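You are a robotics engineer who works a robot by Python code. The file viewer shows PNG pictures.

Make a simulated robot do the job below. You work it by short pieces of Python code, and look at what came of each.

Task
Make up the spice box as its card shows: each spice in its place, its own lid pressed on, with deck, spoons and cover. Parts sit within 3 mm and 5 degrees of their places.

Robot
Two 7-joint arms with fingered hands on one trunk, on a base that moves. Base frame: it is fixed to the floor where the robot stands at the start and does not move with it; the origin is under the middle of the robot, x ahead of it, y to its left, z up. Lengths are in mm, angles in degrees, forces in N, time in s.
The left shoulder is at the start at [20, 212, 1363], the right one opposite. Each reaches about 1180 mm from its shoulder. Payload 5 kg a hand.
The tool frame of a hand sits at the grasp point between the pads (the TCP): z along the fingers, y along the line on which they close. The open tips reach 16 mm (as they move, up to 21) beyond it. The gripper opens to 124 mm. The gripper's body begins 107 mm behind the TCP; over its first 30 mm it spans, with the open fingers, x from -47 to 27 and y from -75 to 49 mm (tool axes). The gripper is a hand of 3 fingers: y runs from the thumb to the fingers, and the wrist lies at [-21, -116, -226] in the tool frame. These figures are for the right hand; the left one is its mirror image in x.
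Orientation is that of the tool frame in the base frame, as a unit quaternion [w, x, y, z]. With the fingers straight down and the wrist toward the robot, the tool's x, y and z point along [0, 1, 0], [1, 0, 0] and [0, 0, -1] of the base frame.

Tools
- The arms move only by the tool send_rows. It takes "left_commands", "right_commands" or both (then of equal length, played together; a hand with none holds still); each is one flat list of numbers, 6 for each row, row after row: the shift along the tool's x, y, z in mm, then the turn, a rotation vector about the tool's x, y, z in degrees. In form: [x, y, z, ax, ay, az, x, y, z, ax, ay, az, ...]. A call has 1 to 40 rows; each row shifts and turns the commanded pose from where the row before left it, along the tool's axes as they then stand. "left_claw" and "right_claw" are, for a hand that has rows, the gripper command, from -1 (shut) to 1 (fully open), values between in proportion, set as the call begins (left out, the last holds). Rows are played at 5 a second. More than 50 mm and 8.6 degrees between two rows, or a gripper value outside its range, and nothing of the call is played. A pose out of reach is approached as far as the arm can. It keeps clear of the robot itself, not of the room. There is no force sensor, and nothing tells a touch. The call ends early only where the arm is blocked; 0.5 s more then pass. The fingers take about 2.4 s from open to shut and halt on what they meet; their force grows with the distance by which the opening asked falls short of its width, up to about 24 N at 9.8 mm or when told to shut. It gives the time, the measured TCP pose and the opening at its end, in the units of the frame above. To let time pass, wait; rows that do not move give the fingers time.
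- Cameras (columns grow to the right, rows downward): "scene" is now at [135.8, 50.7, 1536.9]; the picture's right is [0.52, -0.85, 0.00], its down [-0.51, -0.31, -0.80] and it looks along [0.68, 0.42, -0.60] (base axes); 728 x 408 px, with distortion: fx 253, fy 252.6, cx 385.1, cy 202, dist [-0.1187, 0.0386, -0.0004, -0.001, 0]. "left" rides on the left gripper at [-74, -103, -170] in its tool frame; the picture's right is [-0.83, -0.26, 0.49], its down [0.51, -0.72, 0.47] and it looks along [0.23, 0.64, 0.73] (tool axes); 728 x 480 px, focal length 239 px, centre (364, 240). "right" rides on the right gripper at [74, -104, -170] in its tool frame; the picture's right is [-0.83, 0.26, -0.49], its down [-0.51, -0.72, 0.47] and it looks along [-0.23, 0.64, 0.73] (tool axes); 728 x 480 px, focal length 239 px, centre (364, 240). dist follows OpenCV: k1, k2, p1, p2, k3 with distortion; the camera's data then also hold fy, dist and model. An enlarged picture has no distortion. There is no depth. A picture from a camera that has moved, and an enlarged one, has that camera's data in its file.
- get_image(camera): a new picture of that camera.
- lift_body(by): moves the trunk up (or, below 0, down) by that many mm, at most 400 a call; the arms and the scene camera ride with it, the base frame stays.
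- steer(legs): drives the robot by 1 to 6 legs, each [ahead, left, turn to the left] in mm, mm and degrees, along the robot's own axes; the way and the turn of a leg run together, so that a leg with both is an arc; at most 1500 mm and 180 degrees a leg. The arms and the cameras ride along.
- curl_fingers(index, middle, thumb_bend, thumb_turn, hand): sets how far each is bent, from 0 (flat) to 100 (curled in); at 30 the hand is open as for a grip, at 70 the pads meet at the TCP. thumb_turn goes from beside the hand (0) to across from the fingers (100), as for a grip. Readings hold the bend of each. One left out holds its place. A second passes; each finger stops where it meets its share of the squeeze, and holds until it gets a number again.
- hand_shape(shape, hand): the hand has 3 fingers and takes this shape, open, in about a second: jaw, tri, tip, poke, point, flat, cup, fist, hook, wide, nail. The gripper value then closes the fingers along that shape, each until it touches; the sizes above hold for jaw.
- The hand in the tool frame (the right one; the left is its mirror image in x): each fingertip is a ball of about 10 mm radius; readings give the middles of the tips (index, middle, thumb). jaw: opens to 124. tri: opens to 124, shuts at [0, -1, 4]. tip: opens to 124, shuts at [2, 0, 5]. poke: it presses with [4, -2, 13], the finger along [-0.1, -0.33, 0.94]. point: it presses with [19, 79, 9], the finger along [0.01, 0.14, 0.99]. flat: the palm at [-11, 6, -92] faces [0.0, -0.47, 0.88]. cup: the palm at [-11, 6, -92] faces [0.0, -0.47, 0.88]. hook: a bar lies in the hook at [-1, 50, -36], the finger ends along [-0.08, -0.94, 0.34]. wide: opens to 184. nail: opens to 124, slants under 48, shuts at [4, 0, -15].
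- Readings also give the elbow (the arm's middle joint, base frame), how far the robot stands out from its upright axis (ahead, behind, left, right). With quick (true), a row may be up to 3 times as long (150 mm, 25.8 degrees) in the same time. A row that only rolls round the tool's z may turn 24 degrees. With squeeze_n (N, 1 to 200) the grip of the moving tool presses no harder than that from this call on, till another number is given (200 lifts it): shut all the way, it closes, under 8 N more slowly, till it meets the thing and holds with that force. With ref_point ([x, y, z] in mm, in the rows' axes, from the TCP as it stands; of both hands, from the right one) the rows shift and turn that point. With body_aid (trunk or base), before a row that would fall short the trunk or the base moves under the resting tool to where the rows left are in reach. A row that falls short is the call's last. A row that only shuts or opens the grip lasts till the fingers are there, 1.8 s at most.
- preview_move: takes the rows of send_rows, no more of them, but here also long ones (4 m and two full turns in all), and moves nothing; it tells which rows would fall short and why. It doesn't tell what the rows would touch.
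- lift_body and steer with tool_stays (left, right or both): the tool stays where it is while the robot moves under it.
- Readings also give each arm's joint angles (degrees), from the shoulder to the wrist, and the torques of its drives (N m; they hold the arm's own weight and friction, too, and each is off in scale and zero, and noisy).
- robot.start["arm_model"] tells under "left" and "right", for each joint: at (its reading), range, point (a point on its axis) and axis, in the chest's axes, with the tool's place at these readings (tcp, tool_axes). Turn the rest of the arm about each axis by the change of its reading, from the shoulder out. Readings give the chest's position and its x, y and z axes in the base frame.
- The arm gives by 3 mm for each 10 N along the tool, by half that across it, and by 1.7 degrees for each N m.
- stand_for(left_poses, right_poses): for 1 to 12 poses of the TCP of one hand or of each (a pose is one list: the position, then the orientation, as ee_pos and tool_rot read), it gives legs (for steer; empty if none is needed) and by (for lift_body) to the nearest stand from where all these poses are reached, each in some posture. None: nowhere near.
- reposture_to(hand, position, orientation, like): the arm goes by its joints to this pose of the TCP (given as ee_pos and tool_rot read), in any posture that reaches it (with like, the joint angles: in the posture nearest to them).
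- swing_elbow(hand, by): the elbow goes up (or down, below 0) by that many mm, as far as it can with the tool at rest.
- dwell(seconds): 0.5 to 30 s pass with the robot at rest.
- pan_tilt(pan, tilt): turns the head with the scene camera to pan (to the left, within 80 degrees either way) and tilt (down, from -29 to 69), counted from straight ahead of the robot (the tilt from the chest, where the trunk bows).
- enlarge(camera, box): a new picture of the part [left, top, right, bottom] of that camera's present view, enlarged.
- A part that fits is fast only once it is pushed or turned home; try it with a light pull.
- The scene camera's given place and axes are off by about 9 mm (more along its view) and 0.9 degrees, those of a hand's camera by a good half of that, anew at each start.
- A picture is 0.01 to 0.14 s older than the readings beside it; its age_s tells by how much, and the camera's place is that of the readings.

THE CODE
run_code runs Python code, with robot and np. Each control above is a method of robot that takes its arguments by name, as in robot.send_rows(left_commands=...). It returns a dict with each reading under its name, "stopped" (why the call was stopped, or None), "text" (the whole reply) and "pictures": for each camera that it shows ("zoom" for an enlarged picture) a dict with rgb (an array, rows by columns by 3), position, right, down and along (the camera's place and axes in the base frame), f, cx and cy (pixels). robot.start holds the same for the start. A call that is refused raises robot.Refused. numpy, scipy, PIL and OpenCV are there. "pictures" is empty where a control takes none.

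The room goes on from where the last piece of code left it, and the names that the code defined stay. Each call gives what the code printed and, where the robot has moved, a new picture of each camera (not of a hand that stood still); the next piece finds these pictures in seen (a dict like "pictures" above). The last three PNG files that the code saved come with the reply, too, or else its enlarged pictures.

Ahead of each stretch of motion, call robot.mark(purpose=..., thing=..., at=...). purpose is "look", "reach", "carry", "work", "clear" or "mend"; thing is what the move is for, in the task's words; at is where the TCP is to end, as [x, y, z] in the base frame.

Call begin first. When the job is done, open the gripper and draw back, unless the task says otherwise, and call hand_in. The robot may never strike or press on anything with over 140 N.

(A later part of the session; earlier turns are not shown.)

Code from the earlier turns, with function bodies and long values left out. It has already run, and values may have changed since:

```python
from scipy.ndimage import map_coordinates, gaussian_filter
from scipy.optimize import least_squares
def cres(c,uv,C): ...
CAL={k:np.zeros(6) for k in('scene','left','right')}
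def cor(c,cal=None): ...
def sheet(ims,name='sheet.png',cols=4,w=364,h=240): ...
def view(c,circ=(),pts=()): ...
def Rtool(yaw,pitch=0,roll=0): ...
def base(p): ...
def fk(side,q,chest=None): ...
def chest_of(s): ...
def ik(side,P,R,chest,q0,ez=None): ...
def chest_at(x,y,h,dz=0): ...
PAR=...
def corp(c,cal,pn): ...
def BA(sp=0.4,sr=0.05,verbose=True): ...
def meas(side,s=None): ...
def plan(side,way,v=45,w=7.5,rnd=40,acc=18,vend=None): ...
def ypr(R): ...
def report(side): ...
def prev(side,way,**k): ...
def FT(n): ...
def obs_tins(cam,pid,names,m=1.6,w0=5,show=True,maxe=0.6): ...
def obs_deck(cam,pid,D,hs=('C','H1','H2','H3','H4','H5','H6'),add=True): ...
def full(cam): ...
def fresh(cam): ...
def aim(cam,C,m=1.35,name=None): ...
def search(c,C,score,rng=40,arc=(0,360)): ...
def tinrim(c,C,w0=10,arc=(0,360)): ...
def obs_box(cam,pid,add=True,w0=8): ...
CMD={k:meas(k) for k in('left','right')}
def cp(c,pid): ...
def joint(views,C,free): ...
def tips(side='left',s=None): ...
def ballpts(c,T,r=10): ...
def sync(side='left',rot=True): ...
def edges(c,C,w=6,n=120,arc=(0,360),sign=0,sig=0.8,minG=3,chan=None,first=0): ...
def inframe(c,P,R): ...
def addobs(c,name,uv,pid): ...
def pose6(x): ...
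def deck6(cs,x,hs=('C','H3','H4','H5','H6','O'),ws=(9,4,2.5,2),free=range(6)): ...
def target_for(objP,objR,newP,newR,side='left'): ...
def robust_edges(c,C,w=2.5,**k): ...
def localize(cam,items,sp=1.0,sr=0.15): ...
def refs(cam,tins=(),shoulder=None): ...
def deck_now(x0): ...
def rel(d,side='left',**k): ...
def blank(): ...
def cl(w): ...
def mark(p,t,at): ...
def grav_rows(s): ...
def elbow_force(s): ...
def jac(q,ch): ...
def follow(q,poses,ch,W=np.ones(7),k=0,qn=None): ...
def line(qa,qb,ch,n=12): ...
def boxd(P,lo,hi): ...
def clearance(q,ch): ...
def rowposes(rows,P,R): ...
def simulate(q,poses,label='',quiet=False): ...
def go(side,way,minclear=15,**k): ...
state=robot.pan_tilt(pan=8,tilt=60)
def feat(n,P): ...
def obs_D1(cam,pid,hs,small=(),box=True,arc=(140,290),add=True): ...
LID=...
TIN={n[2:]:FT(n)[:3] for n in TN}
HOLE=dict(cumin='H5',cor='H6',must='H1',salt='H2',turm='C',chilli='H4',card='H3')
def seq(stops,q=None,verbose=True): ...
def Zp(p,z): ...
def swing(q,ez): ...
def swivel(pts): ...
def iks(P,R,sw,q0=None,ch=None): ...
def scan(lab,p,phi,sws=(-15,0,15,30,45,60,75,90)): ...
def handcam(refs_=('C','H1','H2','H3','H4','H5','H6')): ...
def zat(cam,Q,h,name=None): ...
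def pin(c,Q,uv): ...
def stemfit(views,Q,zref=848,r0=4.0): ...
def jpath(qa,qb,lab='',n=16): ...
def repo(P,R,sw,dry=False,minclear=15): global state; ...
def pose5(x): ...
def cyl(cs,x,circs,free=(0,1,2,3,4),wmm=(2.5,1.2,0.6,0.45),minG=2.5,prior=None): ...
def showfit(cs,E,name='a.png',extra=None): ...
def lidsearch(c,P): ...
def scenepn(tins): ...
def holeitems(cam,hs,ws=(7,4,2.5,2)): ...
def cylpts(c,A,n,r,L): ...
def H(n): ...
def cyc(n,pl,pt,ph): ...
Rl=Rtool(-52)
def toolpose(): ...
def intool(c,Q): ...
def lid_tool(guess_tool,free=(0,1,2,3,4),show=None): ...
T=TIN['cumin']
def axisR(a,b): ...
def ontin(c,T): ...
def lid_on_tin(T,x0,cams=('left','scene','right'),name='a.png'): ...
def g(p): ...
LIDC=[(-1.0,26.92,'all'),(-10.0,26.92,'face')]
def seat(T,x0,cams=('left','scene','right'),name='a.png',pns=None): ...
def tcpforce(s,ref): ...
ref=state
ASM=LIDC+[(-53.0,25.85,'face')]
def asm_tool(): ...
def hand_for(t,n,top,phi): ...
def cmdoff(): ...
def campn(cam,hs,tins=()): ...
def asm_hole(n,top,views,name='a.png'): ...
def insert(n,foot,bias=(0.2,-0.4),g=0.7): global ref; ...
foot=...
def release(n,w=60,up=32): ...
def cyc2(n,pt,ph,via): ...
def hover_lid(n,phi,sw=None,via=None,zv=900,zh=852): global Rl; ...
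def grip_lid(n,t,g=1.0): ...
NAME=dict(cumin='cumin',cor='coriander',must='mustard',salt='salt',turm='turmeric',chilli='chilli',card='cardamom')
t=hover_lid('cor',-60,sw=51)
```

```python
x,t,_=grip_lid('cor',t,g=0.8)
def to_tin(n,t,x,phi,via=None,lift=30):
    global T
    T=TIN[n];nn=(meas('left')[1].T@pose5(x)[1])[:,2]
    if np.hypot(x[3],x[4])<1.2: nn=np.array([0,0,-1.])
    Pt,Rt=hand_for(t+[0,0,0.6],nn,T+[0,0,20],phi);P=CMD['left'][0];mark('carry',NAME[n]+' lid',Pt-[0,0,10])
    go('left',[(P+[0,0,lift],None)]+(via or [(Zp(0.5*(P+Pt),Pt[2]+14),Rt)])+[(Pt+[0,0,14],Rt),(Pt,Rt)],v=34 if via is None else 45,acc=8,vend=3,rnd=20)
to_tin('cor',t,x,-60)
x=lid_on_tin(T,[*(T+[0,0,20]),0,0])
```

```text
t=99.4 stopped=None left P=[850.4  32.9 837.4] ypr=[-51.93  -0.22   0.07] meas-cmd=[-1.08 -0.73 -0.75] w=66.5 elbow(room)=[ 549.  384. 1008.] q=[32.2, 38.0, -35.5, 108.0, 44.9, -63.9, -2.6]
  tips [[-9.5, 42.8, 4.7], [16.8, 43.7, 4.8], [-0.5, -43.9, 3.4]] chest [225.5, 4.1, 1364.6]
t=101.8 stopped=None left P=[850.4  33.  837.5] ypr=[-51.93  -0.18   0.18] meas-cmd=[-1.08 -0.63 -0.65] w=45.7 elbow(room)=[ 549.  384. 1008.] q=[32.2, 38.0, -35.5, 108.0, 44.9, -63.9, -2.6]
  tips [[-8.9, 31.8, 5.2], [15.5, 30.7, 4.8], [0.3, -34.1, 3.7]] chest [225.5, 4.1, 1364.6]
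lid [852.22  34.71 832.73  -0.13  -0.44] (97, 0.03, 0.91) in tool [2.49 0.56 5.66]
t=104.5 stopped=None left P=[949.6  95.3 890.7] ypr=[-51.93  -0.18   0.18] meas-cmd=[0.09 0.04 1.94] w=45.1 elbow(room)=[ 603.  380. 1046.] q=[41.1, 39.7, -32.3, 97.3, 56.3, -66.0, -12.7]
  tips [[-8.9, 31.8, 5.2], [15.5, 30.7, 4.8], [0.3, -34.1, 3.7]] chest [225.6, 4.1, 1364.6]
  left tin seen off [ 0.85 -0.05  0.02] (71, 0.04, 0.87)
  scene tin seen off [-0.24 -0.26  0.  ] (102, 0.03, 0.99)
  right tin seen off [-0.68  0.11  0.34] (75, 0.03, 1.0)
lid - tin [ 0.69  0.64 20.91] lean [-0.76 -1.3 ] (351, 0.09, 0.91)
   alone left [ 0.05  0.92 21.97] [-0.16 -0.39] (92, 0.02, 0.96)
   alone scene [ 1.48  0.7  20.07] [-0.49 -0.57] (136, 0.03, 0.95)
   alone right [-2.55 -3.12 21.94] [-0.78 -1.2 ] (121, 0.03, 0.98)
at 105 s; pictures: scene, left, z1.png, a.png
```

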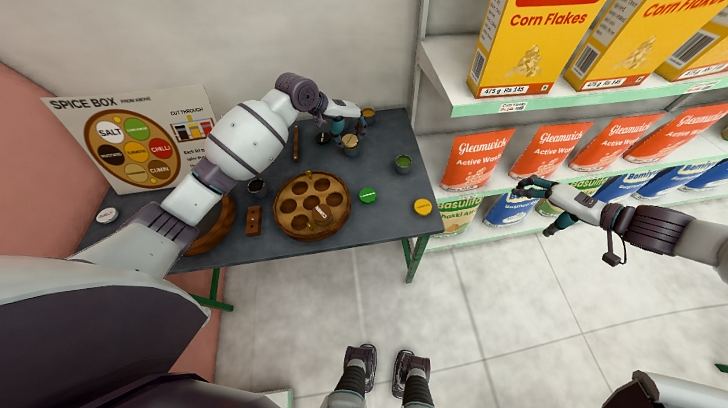

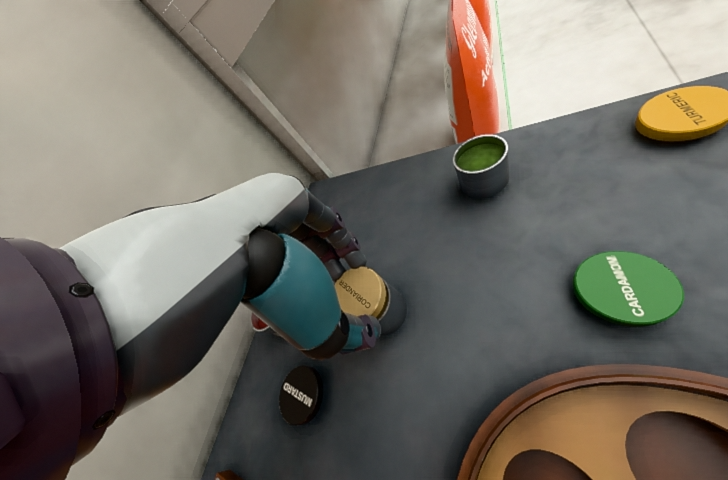

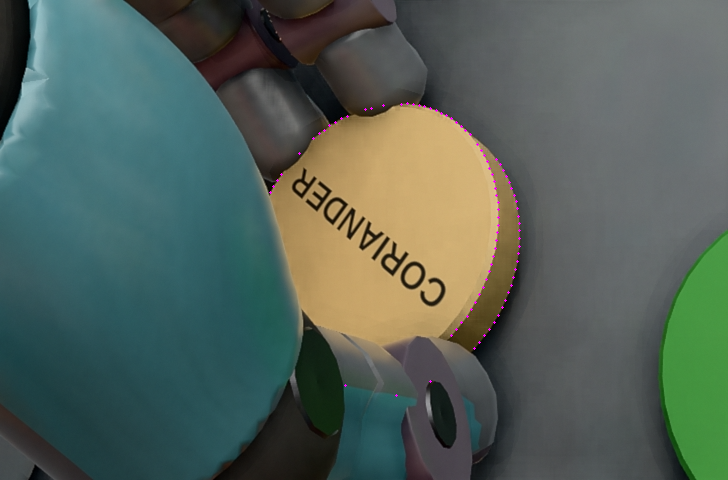

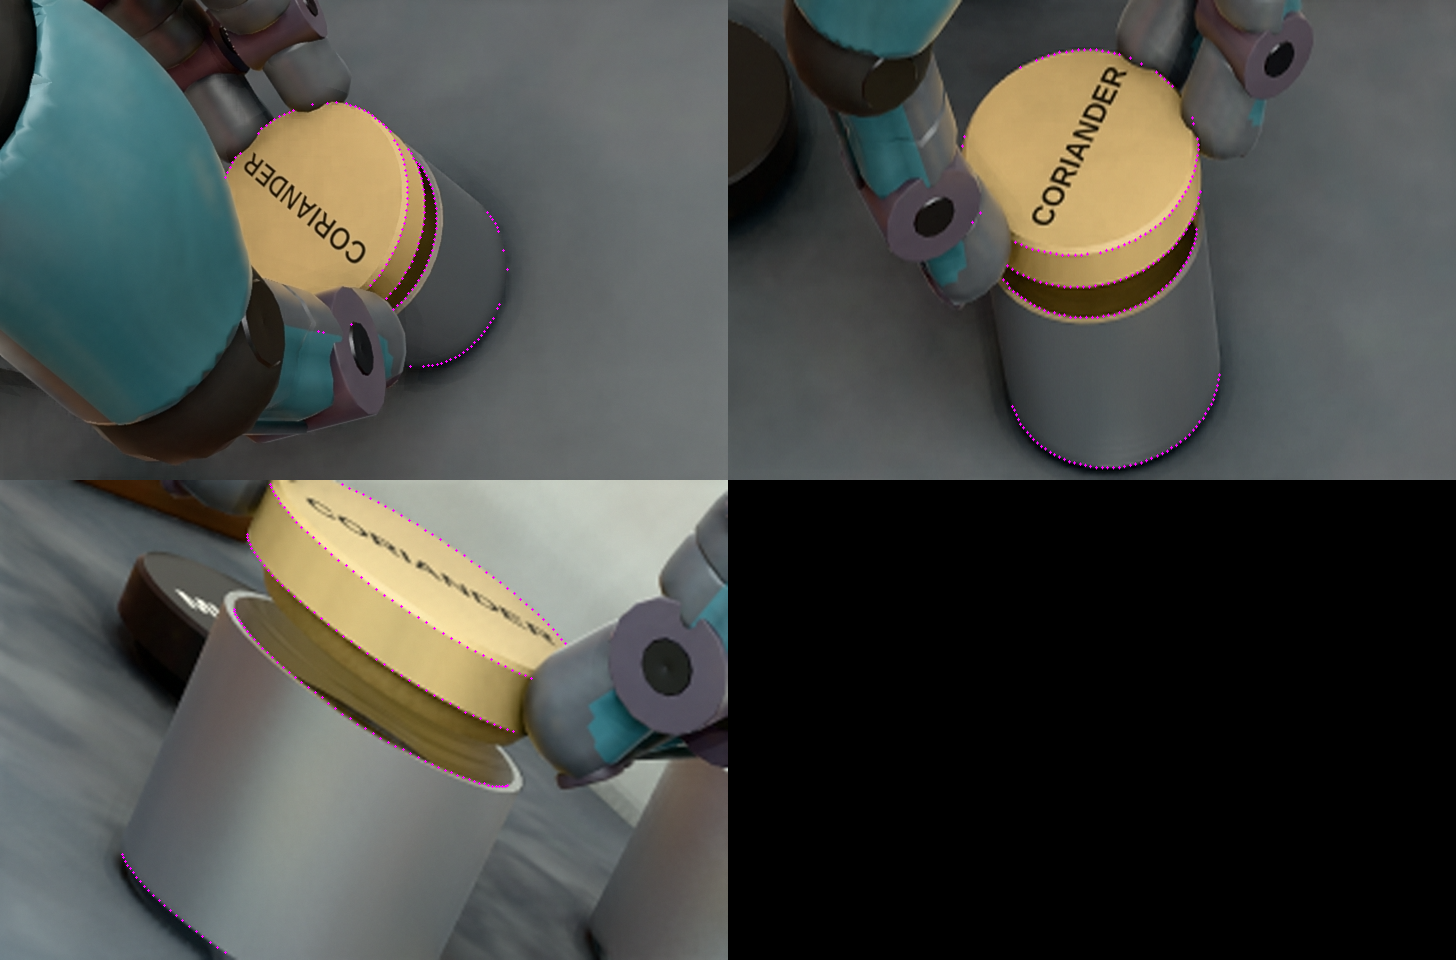

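```python
def seat_lid(n,x,cams=('left','scene','right'),g=0.7):
    global ref
    d=(T[:2]-x[:2])*g;P=CMD['left'][0];dz=x[2]-T[2]-10;mark('work',NAME[n]+' lid',P+[*d,-dz])
    ref=state
    go('left',[(P+[*d,-2],None),(P+[*d,-dz+0.3],None)],v=3,acc=1.6,rnd=1);f=tcpforce(state,ref);print('force',f)
    y=seat(T,[*(T+[0,0,10.8]),0,0],cams)
    return y
def press_pull(n,y,cams=('scene','right'),depth=11.5):
    rel([0,0,-(y[2]-T[2]-10)-depth],v=2.6,acc=2.6,hold=1);print('force on hand',tcpforce(state,ref));x,t,_=lid_tool([3.4,0,3.5])
    go('left',[(Zp(CMD['left'][0],meas('left')[0][2]+9),None)],v=6,acc=3,hold=1)
    t,nn,im=asm_tool();ims=[im]
    for cam in cams:
        c=cor(aim(cam,[*Zp(T,855),27],2.5));ims.append(view(c,circ=[[T[0],T[1],T[2]-43,25.8]]))
    sheet(ims,'b.png',cols=2,w=728,h=480);return t,nn
y=seat_lid('cor',x)
if y[2]-T[2]<12.3 and np.hypot(*(y[:2]-T[:2]))<1.2: t,nn=press_pull('cor',y)
```

```text
t=105.8 stopped=None left P=[949.6  93.7 880.4] ypr=[-51.93  -0.18   0.18] meas-cmd=[ 0.57 -1.11  2.25] w=45.1 elbow(room)=[ 598.  379. 1044.] q=[40.6, 39.4, -32.5, 96.7, 56.0, -65.1, -13.1]
  tips [[-8.9, 31.8, 5.2], [15.5, 30.7, 4.8], [0.3, -34.1, 3.7]] chest [225.1, 4.1, 1364.7]
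force [0.49 1.17 3.33]
  left foot off [ 0.46  0.53 -0.12] (39, 0.06, 0.79)
  scene foot off [-0.05 -0.25 -0.33] (53, 0.03, 1.0)
  right foot off [-0.41  0.51  0.24] (30, 0.02, 0.97)
lid - tin [-0.28 -0.39 11.34] lean [-0.65 -1.3 ] (356, 0.08, 0.94)
t=107.1 stopped=None left P=[949.   93.6 876.5] ypr=[-51.72   0.22   0.29] meas-cmd=[-0.03 -1.21 11.19] w=46.5 elbow(room)=[ 601.  378. 1043.] q=[40.3, 39.3, -32.5, 96.3, 55.8, -64.4, -13.4]
  tips [[-9.1, 31.1, 4.5], [15.6, 30.9, 4.6], [0.9, -34.4, 3.1]] chest [221.4, 5.2, 1365.2]
  TORQUE residual [-14.82  -0.62 -10.64  -8.55]
force on hand [-0.12  1.34 24.96]
lid [951.36  96.9  873.8    0.01  -0.13] (93, 0.03, 0.95) in tool [2.81 0.18 3.75]
t=109.3 stopped=None left P=[948.6  96.1 883.5] ypr=[-51.93  -0.18   0.18] meas-cmd=[-0.43  1.29 -2.  ] w=45.8 elbow(room)=[ 600.  381. 1047.] q=[40.8, 39.7, -32.3, 97.2, 56.2, -65.5, -12.9]
  tips [[-9.1, 31.1, 4.5], [15.6, 31.1, 4.8], [1.5, -35.0, 3.0]] chest [225.0, 5.7, 1365.5]
asm [951.43  98.22 878.64  -0.09  -0.1 ] (133, 0.03, 0.95) in tool [3.23 0.11 5.66]
at 109 s; pictures: scene, left, a.png, b.png
```

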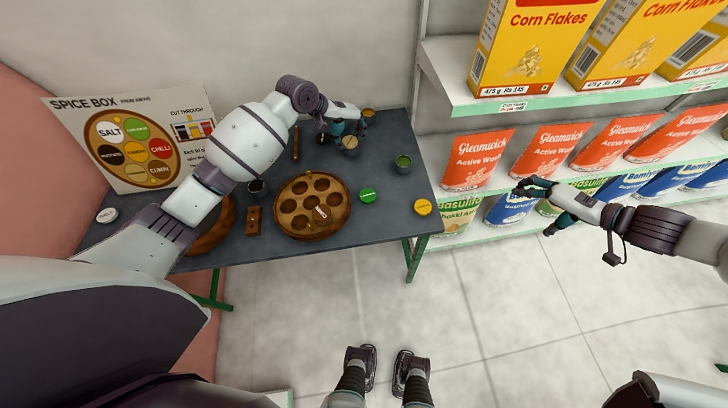

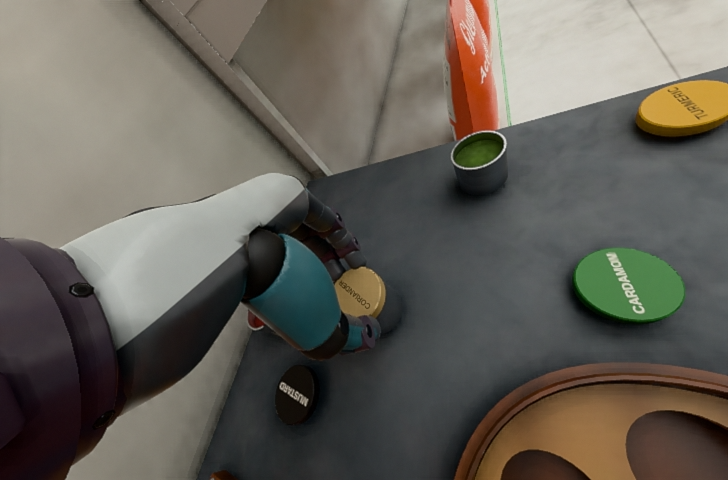

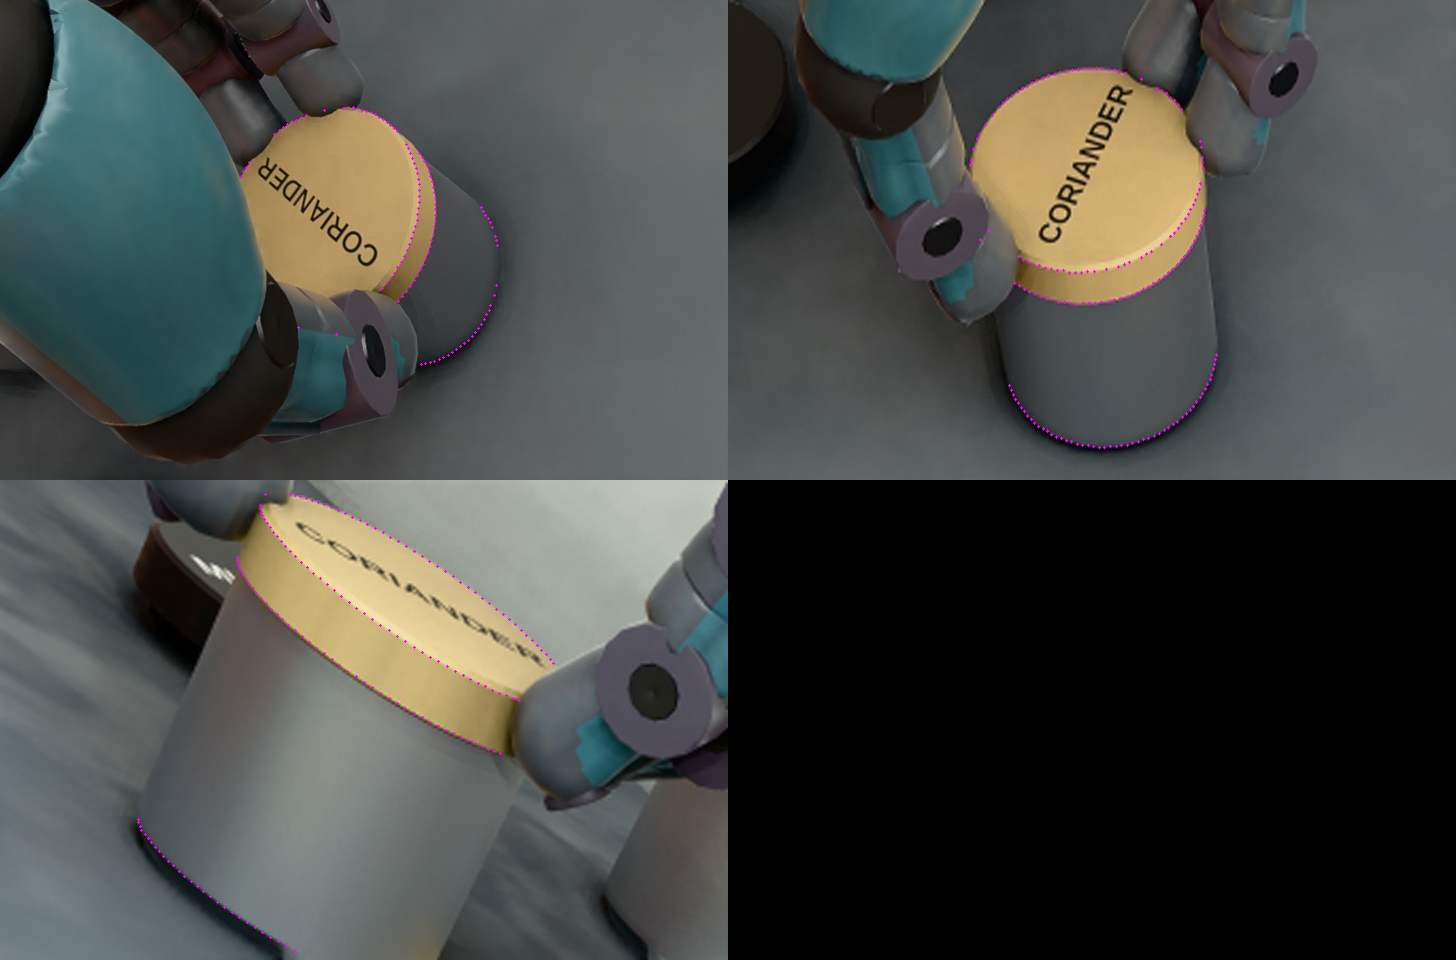

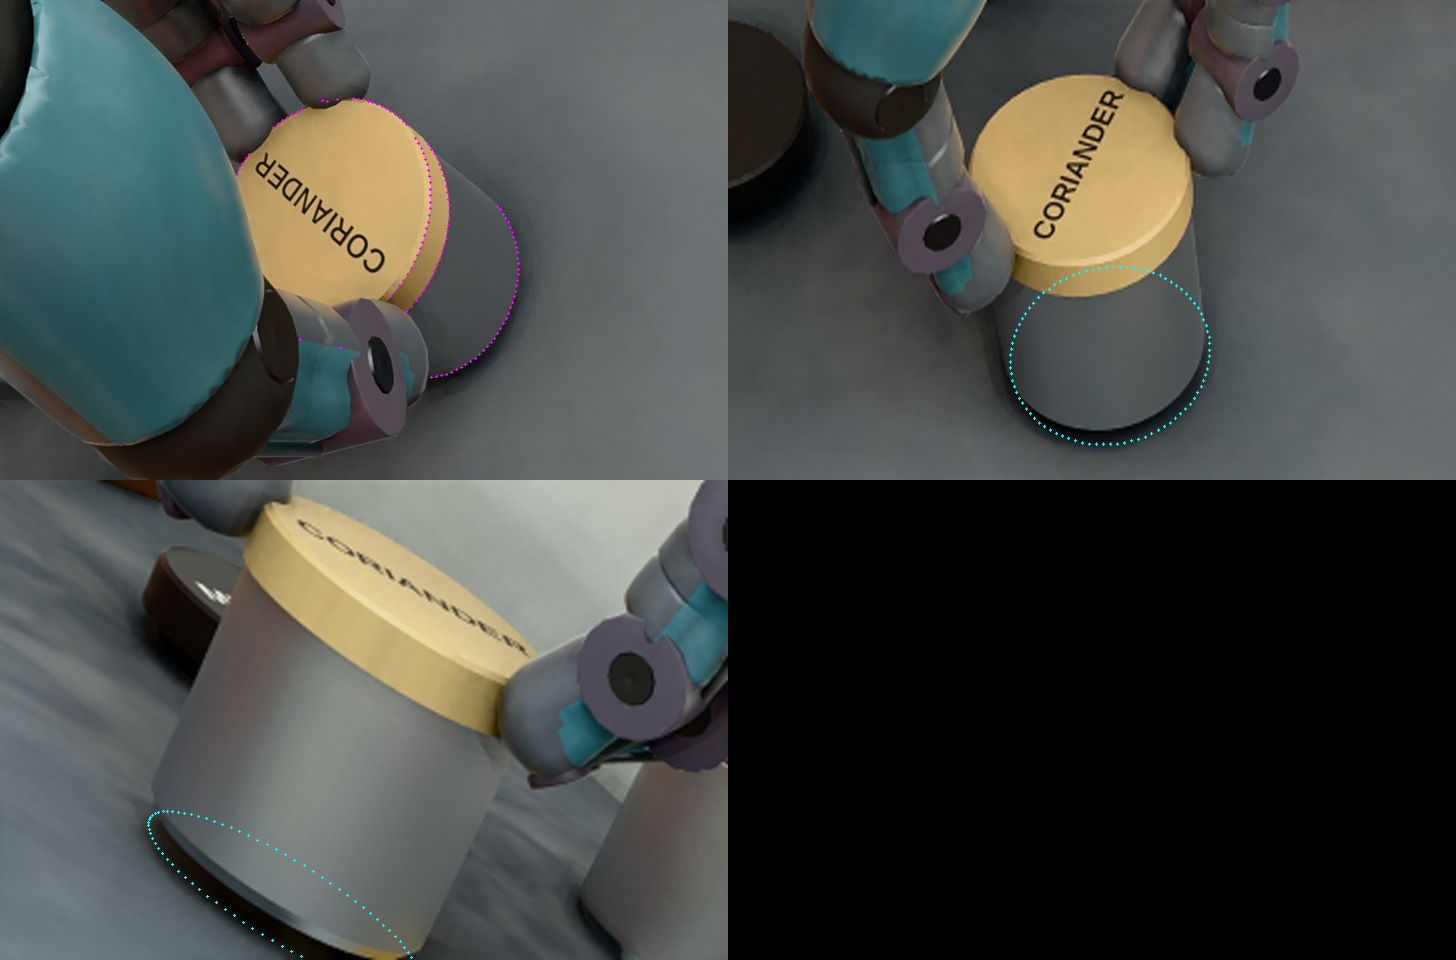

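```python
def to_hole(n,t,nn,phi,via,v=42):
    Hh=H(n);Pt,Rt=hand_for(t+[0,0,0.8],nn,Zp(Hh,PAR['D1z']+5+56),phi);print(Pt,ypr(Rt))
    mark('carry',NAME[n]+' tin',Pt-[0,0,23])
    way=[(np.array(p,float),None if r is None else (Rt if r=='t' else r)) if not isinstance(r,np.ndarray) else (np.array(p,float),r) for p,r in via(Pt)]+[(Pt+[0,0,10],Rt),(Pt,Rt)]
    rows,_=plan('left',way,v=v,acc=9,vend=4,rnd=25);q0=np.array(state['left_joint angles']);P,R,_=fk('left',q0,chest_of(state));simulate(q0,rowposes(rows,P,R),'plan')
    go('left',way,v=v,acc=9,vend=4,rnd=25,minclear=25)
P=CMD['left'][0]
to_hole('cor',t,nn,-33,lambda Pt:[(Zp(P,952)+[-20,12,0],None),([752,246,952],'t'),(Pt+[22,8,16],'t')])
x,foot=asm_hole('cor',903.4,[('left',('H1',),('T_must',)),('scene',('H4','H3'),('T_card','T_chilli','T_turm')),('right',('H4','H3'),('T_card',))])
```

```text
[670.65 232.46 909.88] [-25.    -0.15   0.05]
plan q [-15  63  -2 140  32 -59  35] elbow [ 379  595 1151] near {} limit j4 3
t=113.1 stopped=None left P=[672.  231.6 909.2] ypr=[-24.91  -0.25   0.03] meas-cmd=[ 1.35 -0.86 -0.68] w=45.6 elbow(room)=[ 375.  593. 1143.] q=[-14.5, 62.0, -1.3, 140.1, 32.6, -60.1, 33.1]
  tips [[-9.1, 31.1, 4.5], [15.6, 31.1, 4.8], [1.5, -35.0, 3.0]] chest [224.8, 5.7, 1365.7]
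Traceback (most recent call last):
  File "code89", line 18, in campn
    it=holeitems(cam,hs,ws=(10,6,4,2.5,2)) if hs else []
       ~~~~~~~~~^^^^^^^^^^^^^^^^^^^^^^^^^^
  File "code73", line 3, in holeitems
    c=aim(cam,FT('E_s'),1.0);cc=cor(c);x,E,st=deck6([cc],[*FT('D1_C')[:3],PAR['D1a'],0,0],hs=hs,free=[0,1,2,3] if cam!='right' else [0,1,2],ws=ws)
                                              ~~~~~^^^^^^^^^^^^^^^^^^^^^^^^^^^^^^^^^^^^^^^^^^^^^^^^^^^^^^^^^^^^^^^^^^^^^^^^^^^^^^^^^^^^^^^^^^^^^^^
  File "code39", line 48, in deck6
    s=least_squares(g,x[free],loss='cauchy',f_scale=max(0.3,w/6));x[free]=s.x
  File "code39", line 47, in g
    y=x.copy();y[free]=p;ds=[inframe(c,*pose6(y)) for c in cs];return np.concatenate([cres(ds[i],uv,f[h]) for i,h,uv in E])
                                                                      ~~~~~~~~~~~~~~^^^^^^^^^^^^^^^^^^^^^^^^^^^^^^^^^^^^^^^
ValueError: need at least one array to concatenate
at 113 s; pictures: scene, left, 524_zoom.png
```

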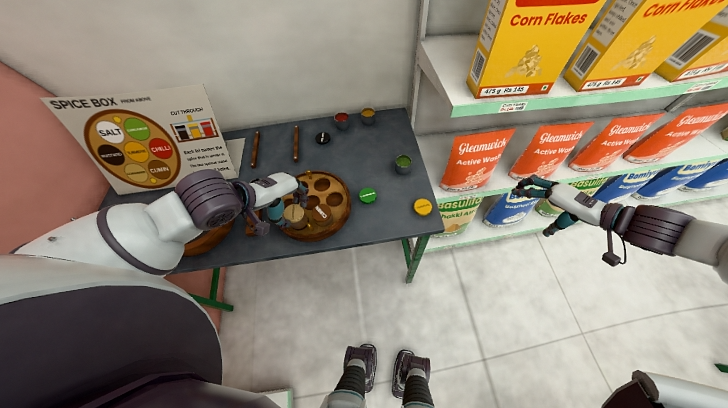

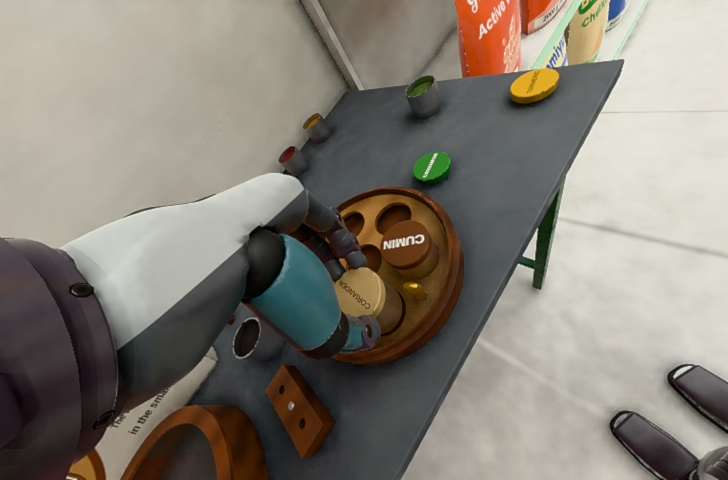

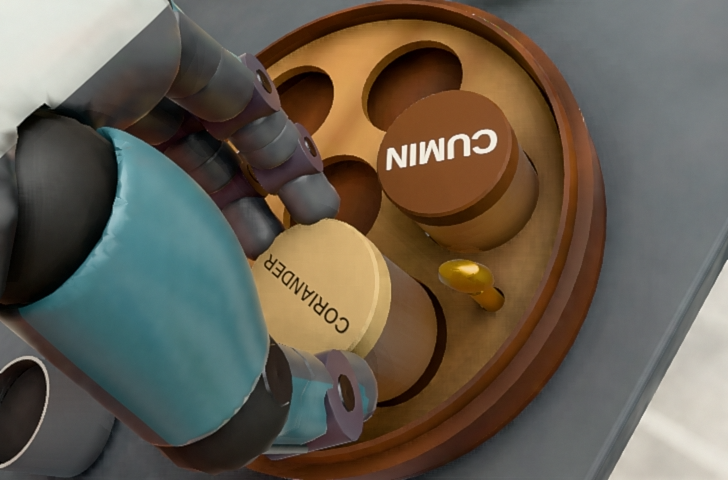

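```python
PLACED={}
def capsules(cam):
    P,R=meas('left');tp=np.array(state['left_fingertips']);C=[]
    th=[tp[2]+[0,0,3],tp[2]+[0,-11,-17],np.array([0,(tp[2][1]-65)/2,-52]),np.array([5,-45,-100.])]
    C+=[(th[0],th[1],14),(th[1],th[2],15),(th[2],th[3],22)]
    for f in tp[:2]:
        a=[f+[0,0,3],f+[0,13,-12],f+[0,20,-40],np.array([f[0],35,-88])];C+=[(a[0],a[1],12.5),(a[1],a[2],13),(a[2],a[3],14)]
    C+=[(np.array([4,25,-95.]),np.array([12,-50,-145.]),36),(np.array([12,-50,-145.]),np.array([21,-116,-226.]),54)]
    if cam!='left': C+=[(np.array([-74,-103,-170.]),np.array([0,-100,-190.]),22)]
    C=[(P+R@a,P+R@b,r) for a,b,r in C];pts=fk('left',state['left_joint angles'],chest_of(state))[2]
    if cam!='left': C+=[(pts[5],pts[3],80)]
    for s in('sA','sB'): Q=FT('D1_'+s)[:3];C+=[(Q+[0,0,2],Q+[0,0,18],5),(Q+[0,0,24],Q+[0,0,32],10)]
    return C
def visible(c,Q,cyls,caps):
    o=c['position'];D=o-Q;L=np.linalg.norm(D,axis=1);D=D/L[:,None];ok=np.ones(len(Q),bool)
    for a,b,r in caps:
        for u in np.linspace(0,1,max(2,int(np.linalg.norm(b-a)/r*2))):
            m=a+(b-a)*u-Q;s=np.clip((m*D).sum(1),0,L-25);ok&=np.linalg.norm(m-D*s[:,None],axis=1)>r
    for x,y,z0,z1,r in cyls:
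        s0=np.clip((z0-Q[:,2])/D[:,2],0.3,None);s1=(z1-Q[:,2])/D[:,2];m=np.array([x,y])-Q[:,:2]
        s=np.clip((m*D[:,:2]).sum(1)/(D[:,:2]**2).sum(1),s0,np.maximum(s1,s0));ok&=~((np.linalg.norm(m-D[:,:2]*s[:,None],axis=1)<r)&(s1>s0))
    return ok
def backproj(c,uv,z):
    d=((uv[:,:1]-c['cx'])/c['f'])*c['right']+((uv[:,1:]-c['cy'])/c['f'])*c['down']+c['along'];return c['position']+d*((z-c['position'][2])/d[:,2:])
def locate(cam,held=None,tins=(),verbose=True):
    raw=aim(cam,[*FT('E_s')[:2],858,120],1.02);raw[('blur',0.8)]=gaussian_filter(raw['rgb'].astype(float),(.8,.8,0));caps=capsules(cam);it0=[]
    for n in tins:
        C=FT(n);c=aim(cam,C,1.7);Cn,uv,e=tinrim(cor(c),C,w0=6)
        if e<0.65 and len(uv)>60 and abs(Cn[3]-C[3])<0.4: it0.append((c,C,uv))
    p=localize(cam,it0,sp=1.5) if it0 else np.zeros(6);B=FT('E_s');az=np.degrees(np.arctan2(*(raw['position']-B[:3])[1::-1]))
    cy={n:(q[0],q[1],842,881,27.6) for n,q in PLACED.items()}
    if held is not None: cy['held']=(held[0],held[1],held[2]-53,held[2],28)
    fe=[(FT('D1_'+HOLE[n]),dict(chan=(-1,-.5,.5),first=1,minG=5,n=80),None,1) for n in HOLE if n not in PLACED]
    fe+=[(np.array([q[0],q[1],q[2]-1,26.92]),dict(minG=3,n=80),n,0) for n,q in PLACED.items()]
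    fe+=[(B,dict(minG=2,arc=(az-65,az+65),n=80),None,0),(FT('E_i'),dict(sign=-1,minG=2,arc=(az+100,az+260),n=100),None,0)]
    for w in(2.5,1.5,0.8,0.6):
        c=corp(raw,CAL,p);it=[]
        for C,kw,own,inner in fe:
            k=c['f']/((C[:3]-c['position'])@c['along']);uv=edges(c,C,w=max(1.5,w*k),**kw)
            if len(uv)==0: continue
            Q=backproj(c,uv,C[2]);ok=visible(c,Q,[v for n,v in cy.items() if n!=own],caps)
            if inner:
                D=c['position']-Q;Q2=Q+D*((PAR['Bz']-C[2])/D[:,2:]);ok&=np.linalg.norm(Q2[:,:2]-B[:2],axis=1)<107
            if ok.sum()>5: it.append((raw,C,uv[ok]))
        def g(p): return np.concatenate([cres(corp(c_,CAL,p),uv,C)/0.4*0.5 for c_,C,uv in it+it0]+[p/np.array([1.5]*3+[.15]*3)])
        s=least_squares(g,p,loss='cauchy',f_scale=max(0.6,w*0.8));p=s.x
    r=np.abs(s.fun[:-6])*0.8
    if verbose: print(' ',cam,'pn',p,'n',len(r),'med',round(np.median(r),2),'good',round((r<0.6).mean(),2))
    return p,view(corp(raw,CAL,p),pts=[q for _,_,uv in it for q in uv])
def record(n,cams,pn,held=None):
    Hh=H(n);cs=[corp(aim(cam,[*Zp(Hh,870),27],1.8),CAL,pn[cam]) for cam in cams]
    x,E,s=cyl(cs,[*Zp(Hh,PAR['D1z']+38.6),0,0],LIDC,wmm=(2.5,1.2,.6,.45),prior=[9,9,1,9,9]);print(n,'lid - hole',x[:3]-Hh,'lean',x[3:],s);PLACED[n]=x[:3]
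def asm_hole(n,top,cams=('left','scene','right'),name='a.png',tins={}):
    global PNOW
    Hh=H(n);cs=[];PNOW={}
    for cam in cams:
        p,im=locate(cam,held=Zp(Hh,top),tins=tins.get(cam,()));PNOW[cam]=p;cs.append(corp(aim(cam,[*Zp(Hh,top-28),27],2.2),CAL,p))
    x,E,s=cyl(cs,[*Zp(Hh,top),0,0],ASM,wmm=(4,2.5,1.2,.6,.45));Pp,Rr=pose5(x);foot=Pp+Rr@[0,0,-56]
    print('top - hole',x[:3]-Hh,'lean',x[3:],s,'foot - hole',foot-Hh,'grip depth',round(toolpose()[0][2]-x[2],1))
    ims=[view(c,pts=[p for e in E if e[0]==i for p in e[2]],circ=[FT('D1_'+HOLE[n])]) for i,c in enumerate(cs)];sheet(ims,name,cols=2,w=728,h=480)
    return x,foot
PLACED['cumin']=Zp(H('cumin')+[0.8,0.2,0],PAR['D1z']+38.6)
SC=('T_card','T_chilli','T_turm')
x,foot=asm_hole('cor',903.4,tins={'scene':SC,'right':('T_card',),'left':('T_must',)})
record('cumin',('left','scene','right'),PNOW)
```

```text
left pn [0.14 1.09 0.43 0.04 0.03 0.18] n 445 med 0.23 good 0.78
  scene pn [-2.36  0.84 -0.98  0.04  0.15 -0.03] n 788 med 0.3 good 0.8
  right pn [ 1.2   0.02 -1.86 -0.09  0.03 -0.14] n 585 med 0.26 good 0.82
top - hole [ 0.27  0.44 60.6 ] lean [0.11 0.16] (380, 0.04, 0.94) foot - hole [0.17 0.29 4.6 ] grip depth 6.8
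cumin lid - hole [ 1.05  0.06 38.08] lean [0.12 0.22] (450, 0.05, 0.94)
at 113 s; pictures: a.png
```

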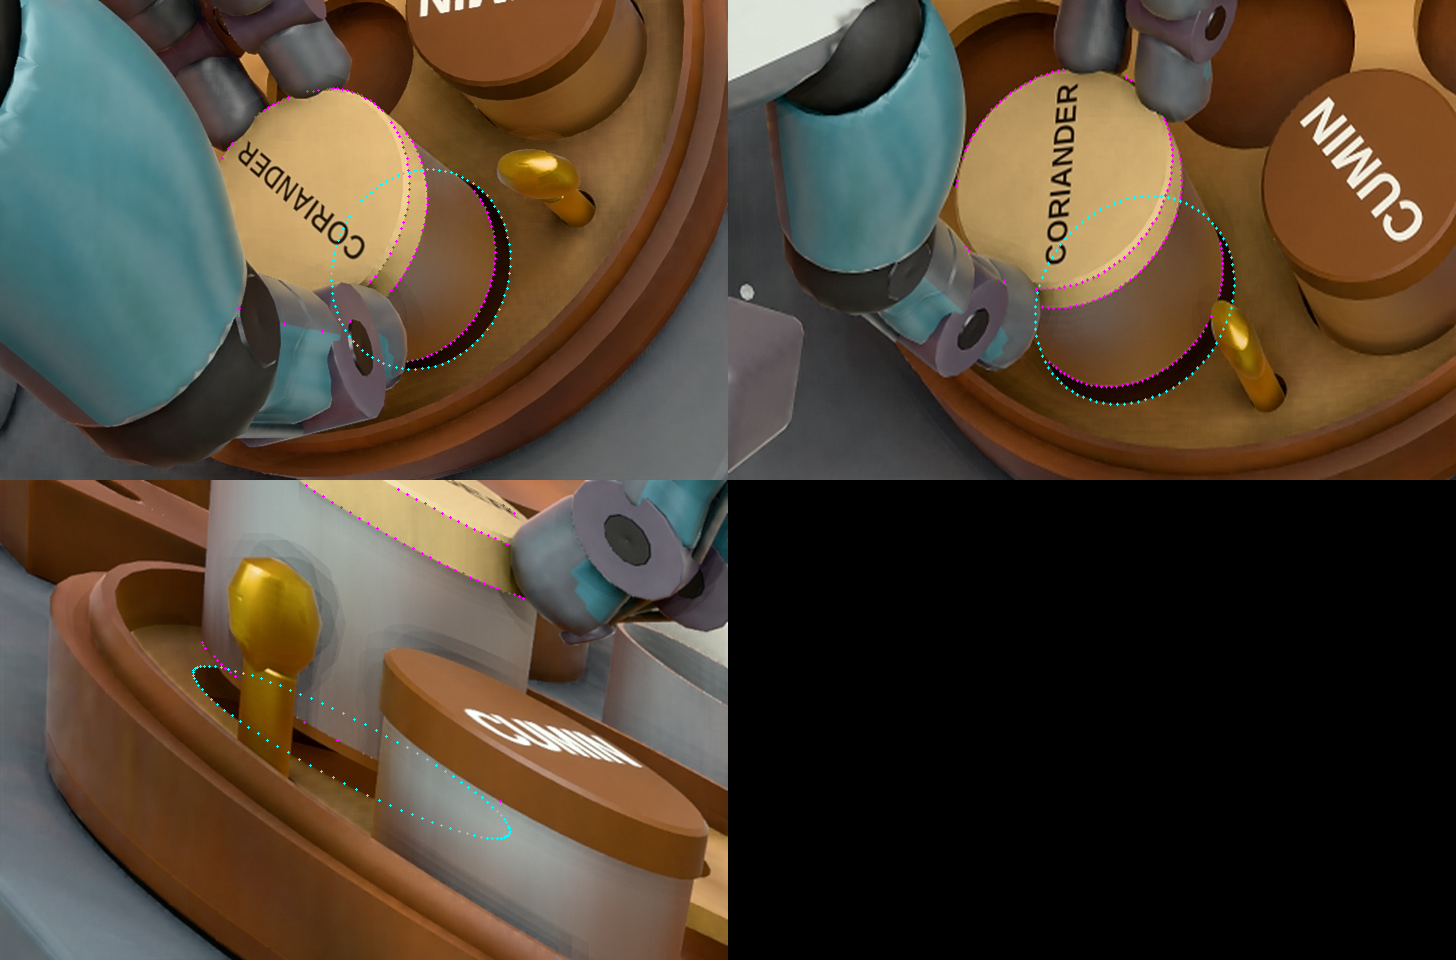

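```python
def insert(n,foot,bias=(0.2,-0.3),g=0.7):
    global ref
    d=(H(n)[:2]+bias-foot[:2])*g;P=CMD['left'][0];ref=state;dz=foot[2]-(PAR['D1z']-17.9)
    mark('work',NAME[n]+' tin',P+[*d,-dz])
    go('left',[(P+[*d,-1.5],None),(P+[*d,-dz],None)],v=5,acc=1.6,vend=2,rnd=1);f=tcpforce(state,ref);print('force',f)
    c=corp(aim('left',[*Zp(H(n),872),27],2.4),CAL,locate('left',held=Zp(H(n),881))[0]);x,E,s=cyl([c],[*Zp(H(n),881),0,0],LIDC,wmm=(4,2.5,1.2,.6,.45));print('lid - hole',x[:3]-H(n),x[3:],s);showfit([c],E,'b.png')
    PLACED[n]=Zp(x[:3],PAR['D1z']+38.1)
    return np.linalg.norm(f)<10 and x[2]-H(n)[2]<41
if insert('cor',foot): release('cor',w=58)
```

```text
t=114.7 stopped=None left P=[671.8 233.1 887.7] ypr=[-24.91  -0.25   0.03] meas-cmd=[1.13 1.05 0.32] w=45.6 elbow(room)=[ 368.  584. 1133.] q=[-14.6, 60.3, -3.4, 138.3, 30.4, -58.5, 32.1]
  tips [[-9.1, 31.1, 4.5], [15.6, 31.1, 4.8], [1.5, -35.0, 3.0]] chest [224.7, 5.7, 1365.7]
force [ 1.85 -0.8  -0.57]
  left pn [ 0.47  1.55 -0.04  0.25  0.15  0.1 ] n 283 med 0.24 good 0.94
lid - hole [ 0.18  0.37 37.56] [0.09 0.2 ] (93, 0.03, 0.95)
t=116.5 stopped=None left P=[671.5 232.2 885.1] ypr=[-24.91  -0.25   0.03] meas-cmd=[ 0.83  0.15 -1.48] w=58.0 elbow(room)=[ 365.  587. 1131.] q=[-14.7, 60.2, -3.5, 138.1, 30.3, -58.3, 32.0]
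  tips [[-9.0, 38.9, 5.6], [14.7, 38.8, 4.7], [-0.5, -41.0, 2.6]] chest [224.7, 5.7, 1365.7]
t=117.9 stopped=None left P=[670.8 231.  917.1] ypr=[-24.91  -0.25   0.03] meas-cmd=[ 0.13 -1.05 -1.48] w=58.0 elbow(room)=[ 376.  593. 1145.] q=[-14.5, 62.3, -0.7, 140.8, 33.1, -60.7, 33.3]
  tips [[-9.0, 38.9, 5.6], [14.7, 38.8, 4.7], [-0.5, -41.0, 2.6]] chest [224.7, 5.8, 1365.7]
at 118 s; pictures: scene, left, b.png
```

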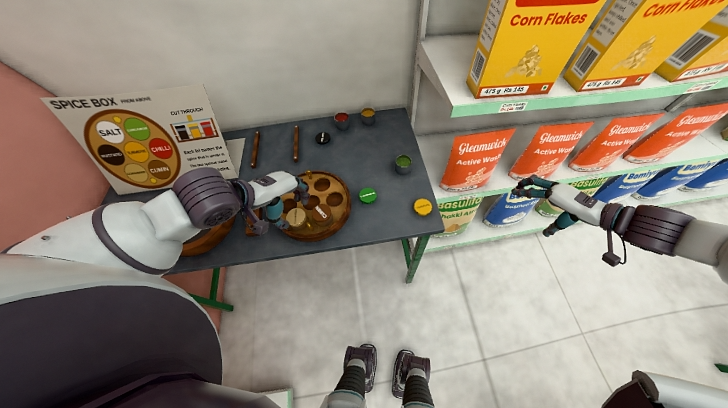

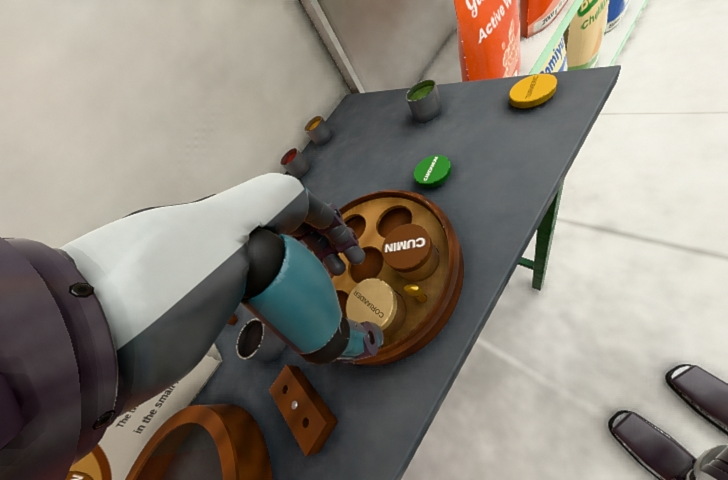

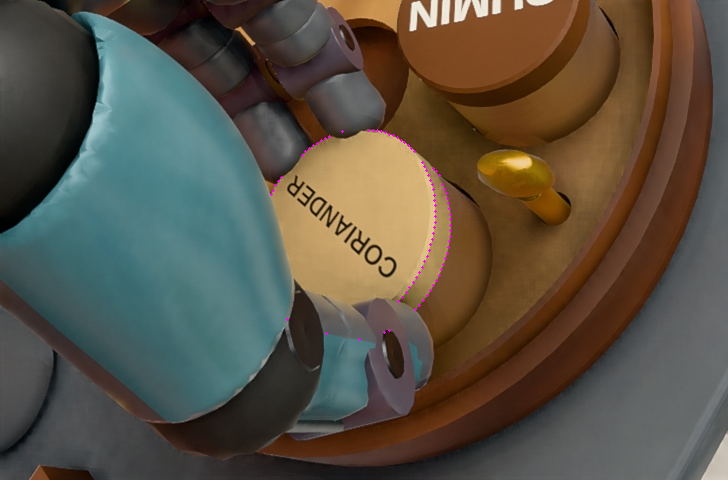

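```python
q=seq([('over',np.array([960,215,920.]),-45),('lid',Zp(LID['must'],836),-45),('up',Zp(LID['must'],900),-45),('tin',Zp(TIN['must'],880),-45),('up',Zp(TIN['must'],930),-45),('hole',Zp(H('must'),910),-60),('down',Zp(H('must'),884),-60)])
t=hover_lid('must',-45,via=[(np.array([760,235,925.]),Rtool(-30)),(np.array([975,208,920.]),Rtool(-37))])
```

```text
over           q [ 36  50 -26 101  56 -64  -2] elbow [ 575  455 1084] near {} limit j4 8
lid            q [ 40  42 -30  85  55 -57 -11] elbow [ 598  397 1055] near {'hand-table': 24} limit j4 48
up             q [ 43  44 -29  89  56 -63  -8] elbow [ 609  408 1075] near {'hand-table': 45} limit j6 52
tin            q [-16  81   0 113  73 -31  -4] elbow [ 452  620 1281] near {'hand-table': 68} limit j4 31
up             q [-28  80  18 116  76 -38  -5] elbow [ 435  626 1284] near {} limit j4 28
hole           q [-34  99   8 126  64 -19  10] elbow [ 531  593 1392] near {} limit j4 18
down           q [-45 101  15 124  57 -16  16] elbow [ 547  585 1387] near {} limit j4 19
t=120.9 stopped=None left P=[1016.   204.4  850. ] ypr=[-36.87  -0.    -0.26] meas-cmd=[-0.49  0.69 -2.  ] w=67.5 elbow(room)=[ 596.  400. 1059.] q=[40.2, 42.3, -29.0, 86.6, 54.9, -58.9, -9.7]
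  tips [[-9.7, 42.9, 4.8], [14.9, 44.2, 5.2], [-0.3, -45.2, 3.5]] chest [224.8, 5.7, 1365.7]
lid [1019.46  204.44  831.17    0.      0.  ] (132, 0.04, 0.97) in tool [ 3.59  2.96 20.25]
at 121 s; pictures: scene, left, z0.png
```

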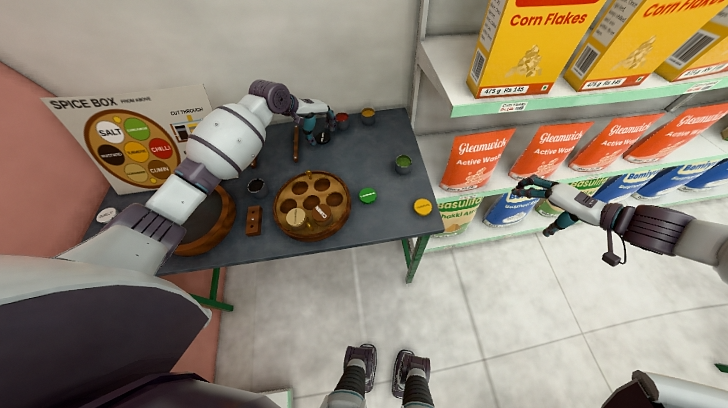

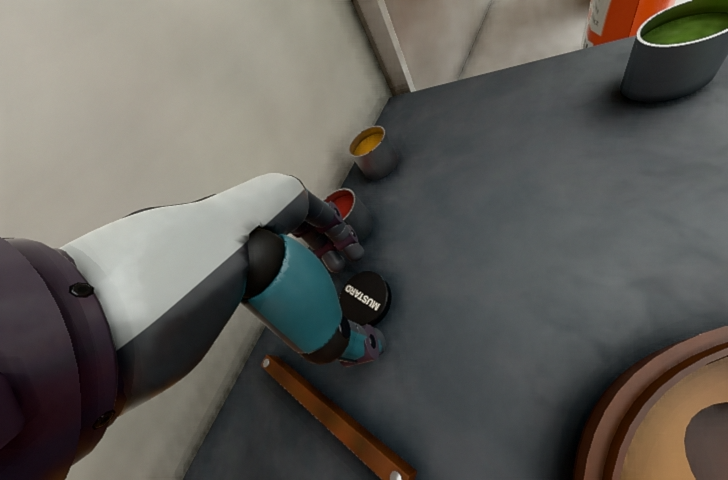

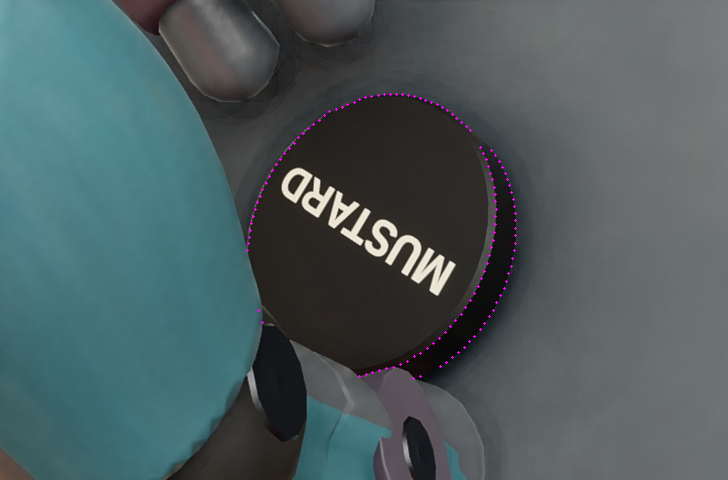

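```python
def grip_lid(n,t,g=0.8,zt=4.0):
    d=meas('left')[1]@(np.array(t)-[3.6,1.0,zt])
    go('left',[(CMD['left'][0]+d*[g,g,1],None)],v=8,acc=5,vend=2.5)
    go('left',[],claw=-1,hold=7,squeeze=20)
    return lid_tool([3.6,1.0,4.6],show='z1.png')
x,t,_=grip_lid('must',t)
T=TIN['must'];Pt,Rt=hand_for(t+[0,0,0.6],np.array([0,0,-1.]),T+[0,0,20],-45)
mark('carry','mustard lid',Pt-[0,0,10])
go('left',[(Zp(CMD['left'][0],915)+[-10,8,0],None)],v=30,acc=9,vend=20)
for sw in(62,70):
    q=repo(Pt+[0,0,22],Rt,sw,dry=True);seq([('tin',Zp(TIN['must'],875),-45),('up',Zp(TIN['must'],930),-45),('hole',Zp(H('must'),910),-60),('down',Zp(H('must'),884),-60)],q)
```

```text
t=122.1 stopped=None left P=[1016.4  204.   835.5] ypr=[-36.87  -0.    -0.26] meas-cmd=[-1.3   1.28 -0.25] w=67.6 elbow(room)=[ 594.  395. 1049.] q=[39.8, 41.6, -29.3, 85.1, 54.5, -57.6, -10.5]
  tips [[-9.7, 42.9, 4.8], [14.9, 44.2, 5.2], [-0.3, -45.2, 3.5]] chest [223.8, 5.7, 1366.5]
t=123.9 stopped=None left P=[1016.2  204.2  835.5] ypr=[-36.87   0.1   -0.31] meas-cmd=[-1.5   1.48 -0.25] w=44.2 elbow(room)=[ 594.  395. 1049.] q=[39.8, 41.6, -29.3, 85.1, 54.6, -57.7, -10.5]
  tips [[-9.1, 29.1, 5.1], [15.5, 29.0, 4.7], [0.1, -36.9, 3.2]] chest [224.1, 5.7, 1366.3]
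lid [1018.85  206.37  830.7     0.06    0.66] (93, 0.04, 0.96) in tool [ 4.52 -0.63  4.94]
t=125.3 stopped=None left P=[1005.3  210.5  914.9] ypr=[-36.87   0.21  -0.1 ] meas-cmd=[-2.4  -0.22 -0.1 ] w=44.2 elbow(room)=[ 602.  422. 1076.] q=[41.3, 45.5, -27.2, 92.7, 56.4, -64.0, -6.3]
  tips [[-9.1, 29.1, 5.1], [15.5, 29.0, 4.7], [0.1, -36.9, 3.2]] chest [224.2, 5.4, 1365.7]
repo q [ -7  52  16 116  66 -65 -18] near {'upper-Lshelf': 70, 'fore-Lshelf': 70, 'hand-table': 78} max tilt nan
  path [[1005, 211, 915], [978, 230, 904], [951, 251, 897], [924, 273, 892], [897, 296, 890], [870, 319, 891], [844, 342, 895], [817, 363, 901], [791, 383, 910]]
tin            q [ -7  50  14 113  65 -62 -20] elbow [ 367  543 1067] near {'hand-table': 63, 'upper-Lshelf': 65, 'fore-Lshelf': 65} limit j4 29
up             q [ -7  53  18 116  67 -66 -17] elbow [ 377  556 1086] near {'upper-Lshelf': 68, 'fore-Lshelf': 68} limit j4 28
hole           q [ -7  52   9 126  66 -66 -21] elbow [ 369  549 1074] near {'upper-Lshelf': 67, 'fore-Lshelf': 67} limit j4 18
down           q [ -8  51   8 124  64 -64 -23] elbow [ 362  543 1066] near {'upper-Lshelf': 60, 'fore-Lshelf': 60} limit j4 19
repo q [-10  58  14 116  68 -58 -15] near {'hand-table': 73, 'upper-Lshelf': 82, 'fore-Lshelf': 82} max tilt nan
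  path [[1005, 211, 915], [977, 236, 901], [949, 261, 892], [921, 286, 887], [893, 311, 885], [866, 333, 887], [840, 353, 892], [815, 370, 900], [791, 383, 910]]
tin            q [ -9  57  11 113  67 -56 -17] elbow [ 378  570 1108] near {'hand-table': 63} limit j4 29
up             q [-10  59  16 116  70 -59 -14] elbow [ 385  582 1130] near {} limit j4 28
hole           q [ -9  59   7 126  68 -59 -18] elbow [ 385  576 1119] near {} limit j4 18
down           q [ -9  57   4 124  66 -58 -19] elbow [ 380  570 1108] near {} limit j4 19
at 125 s; pictures: scene, left, z1.png
```

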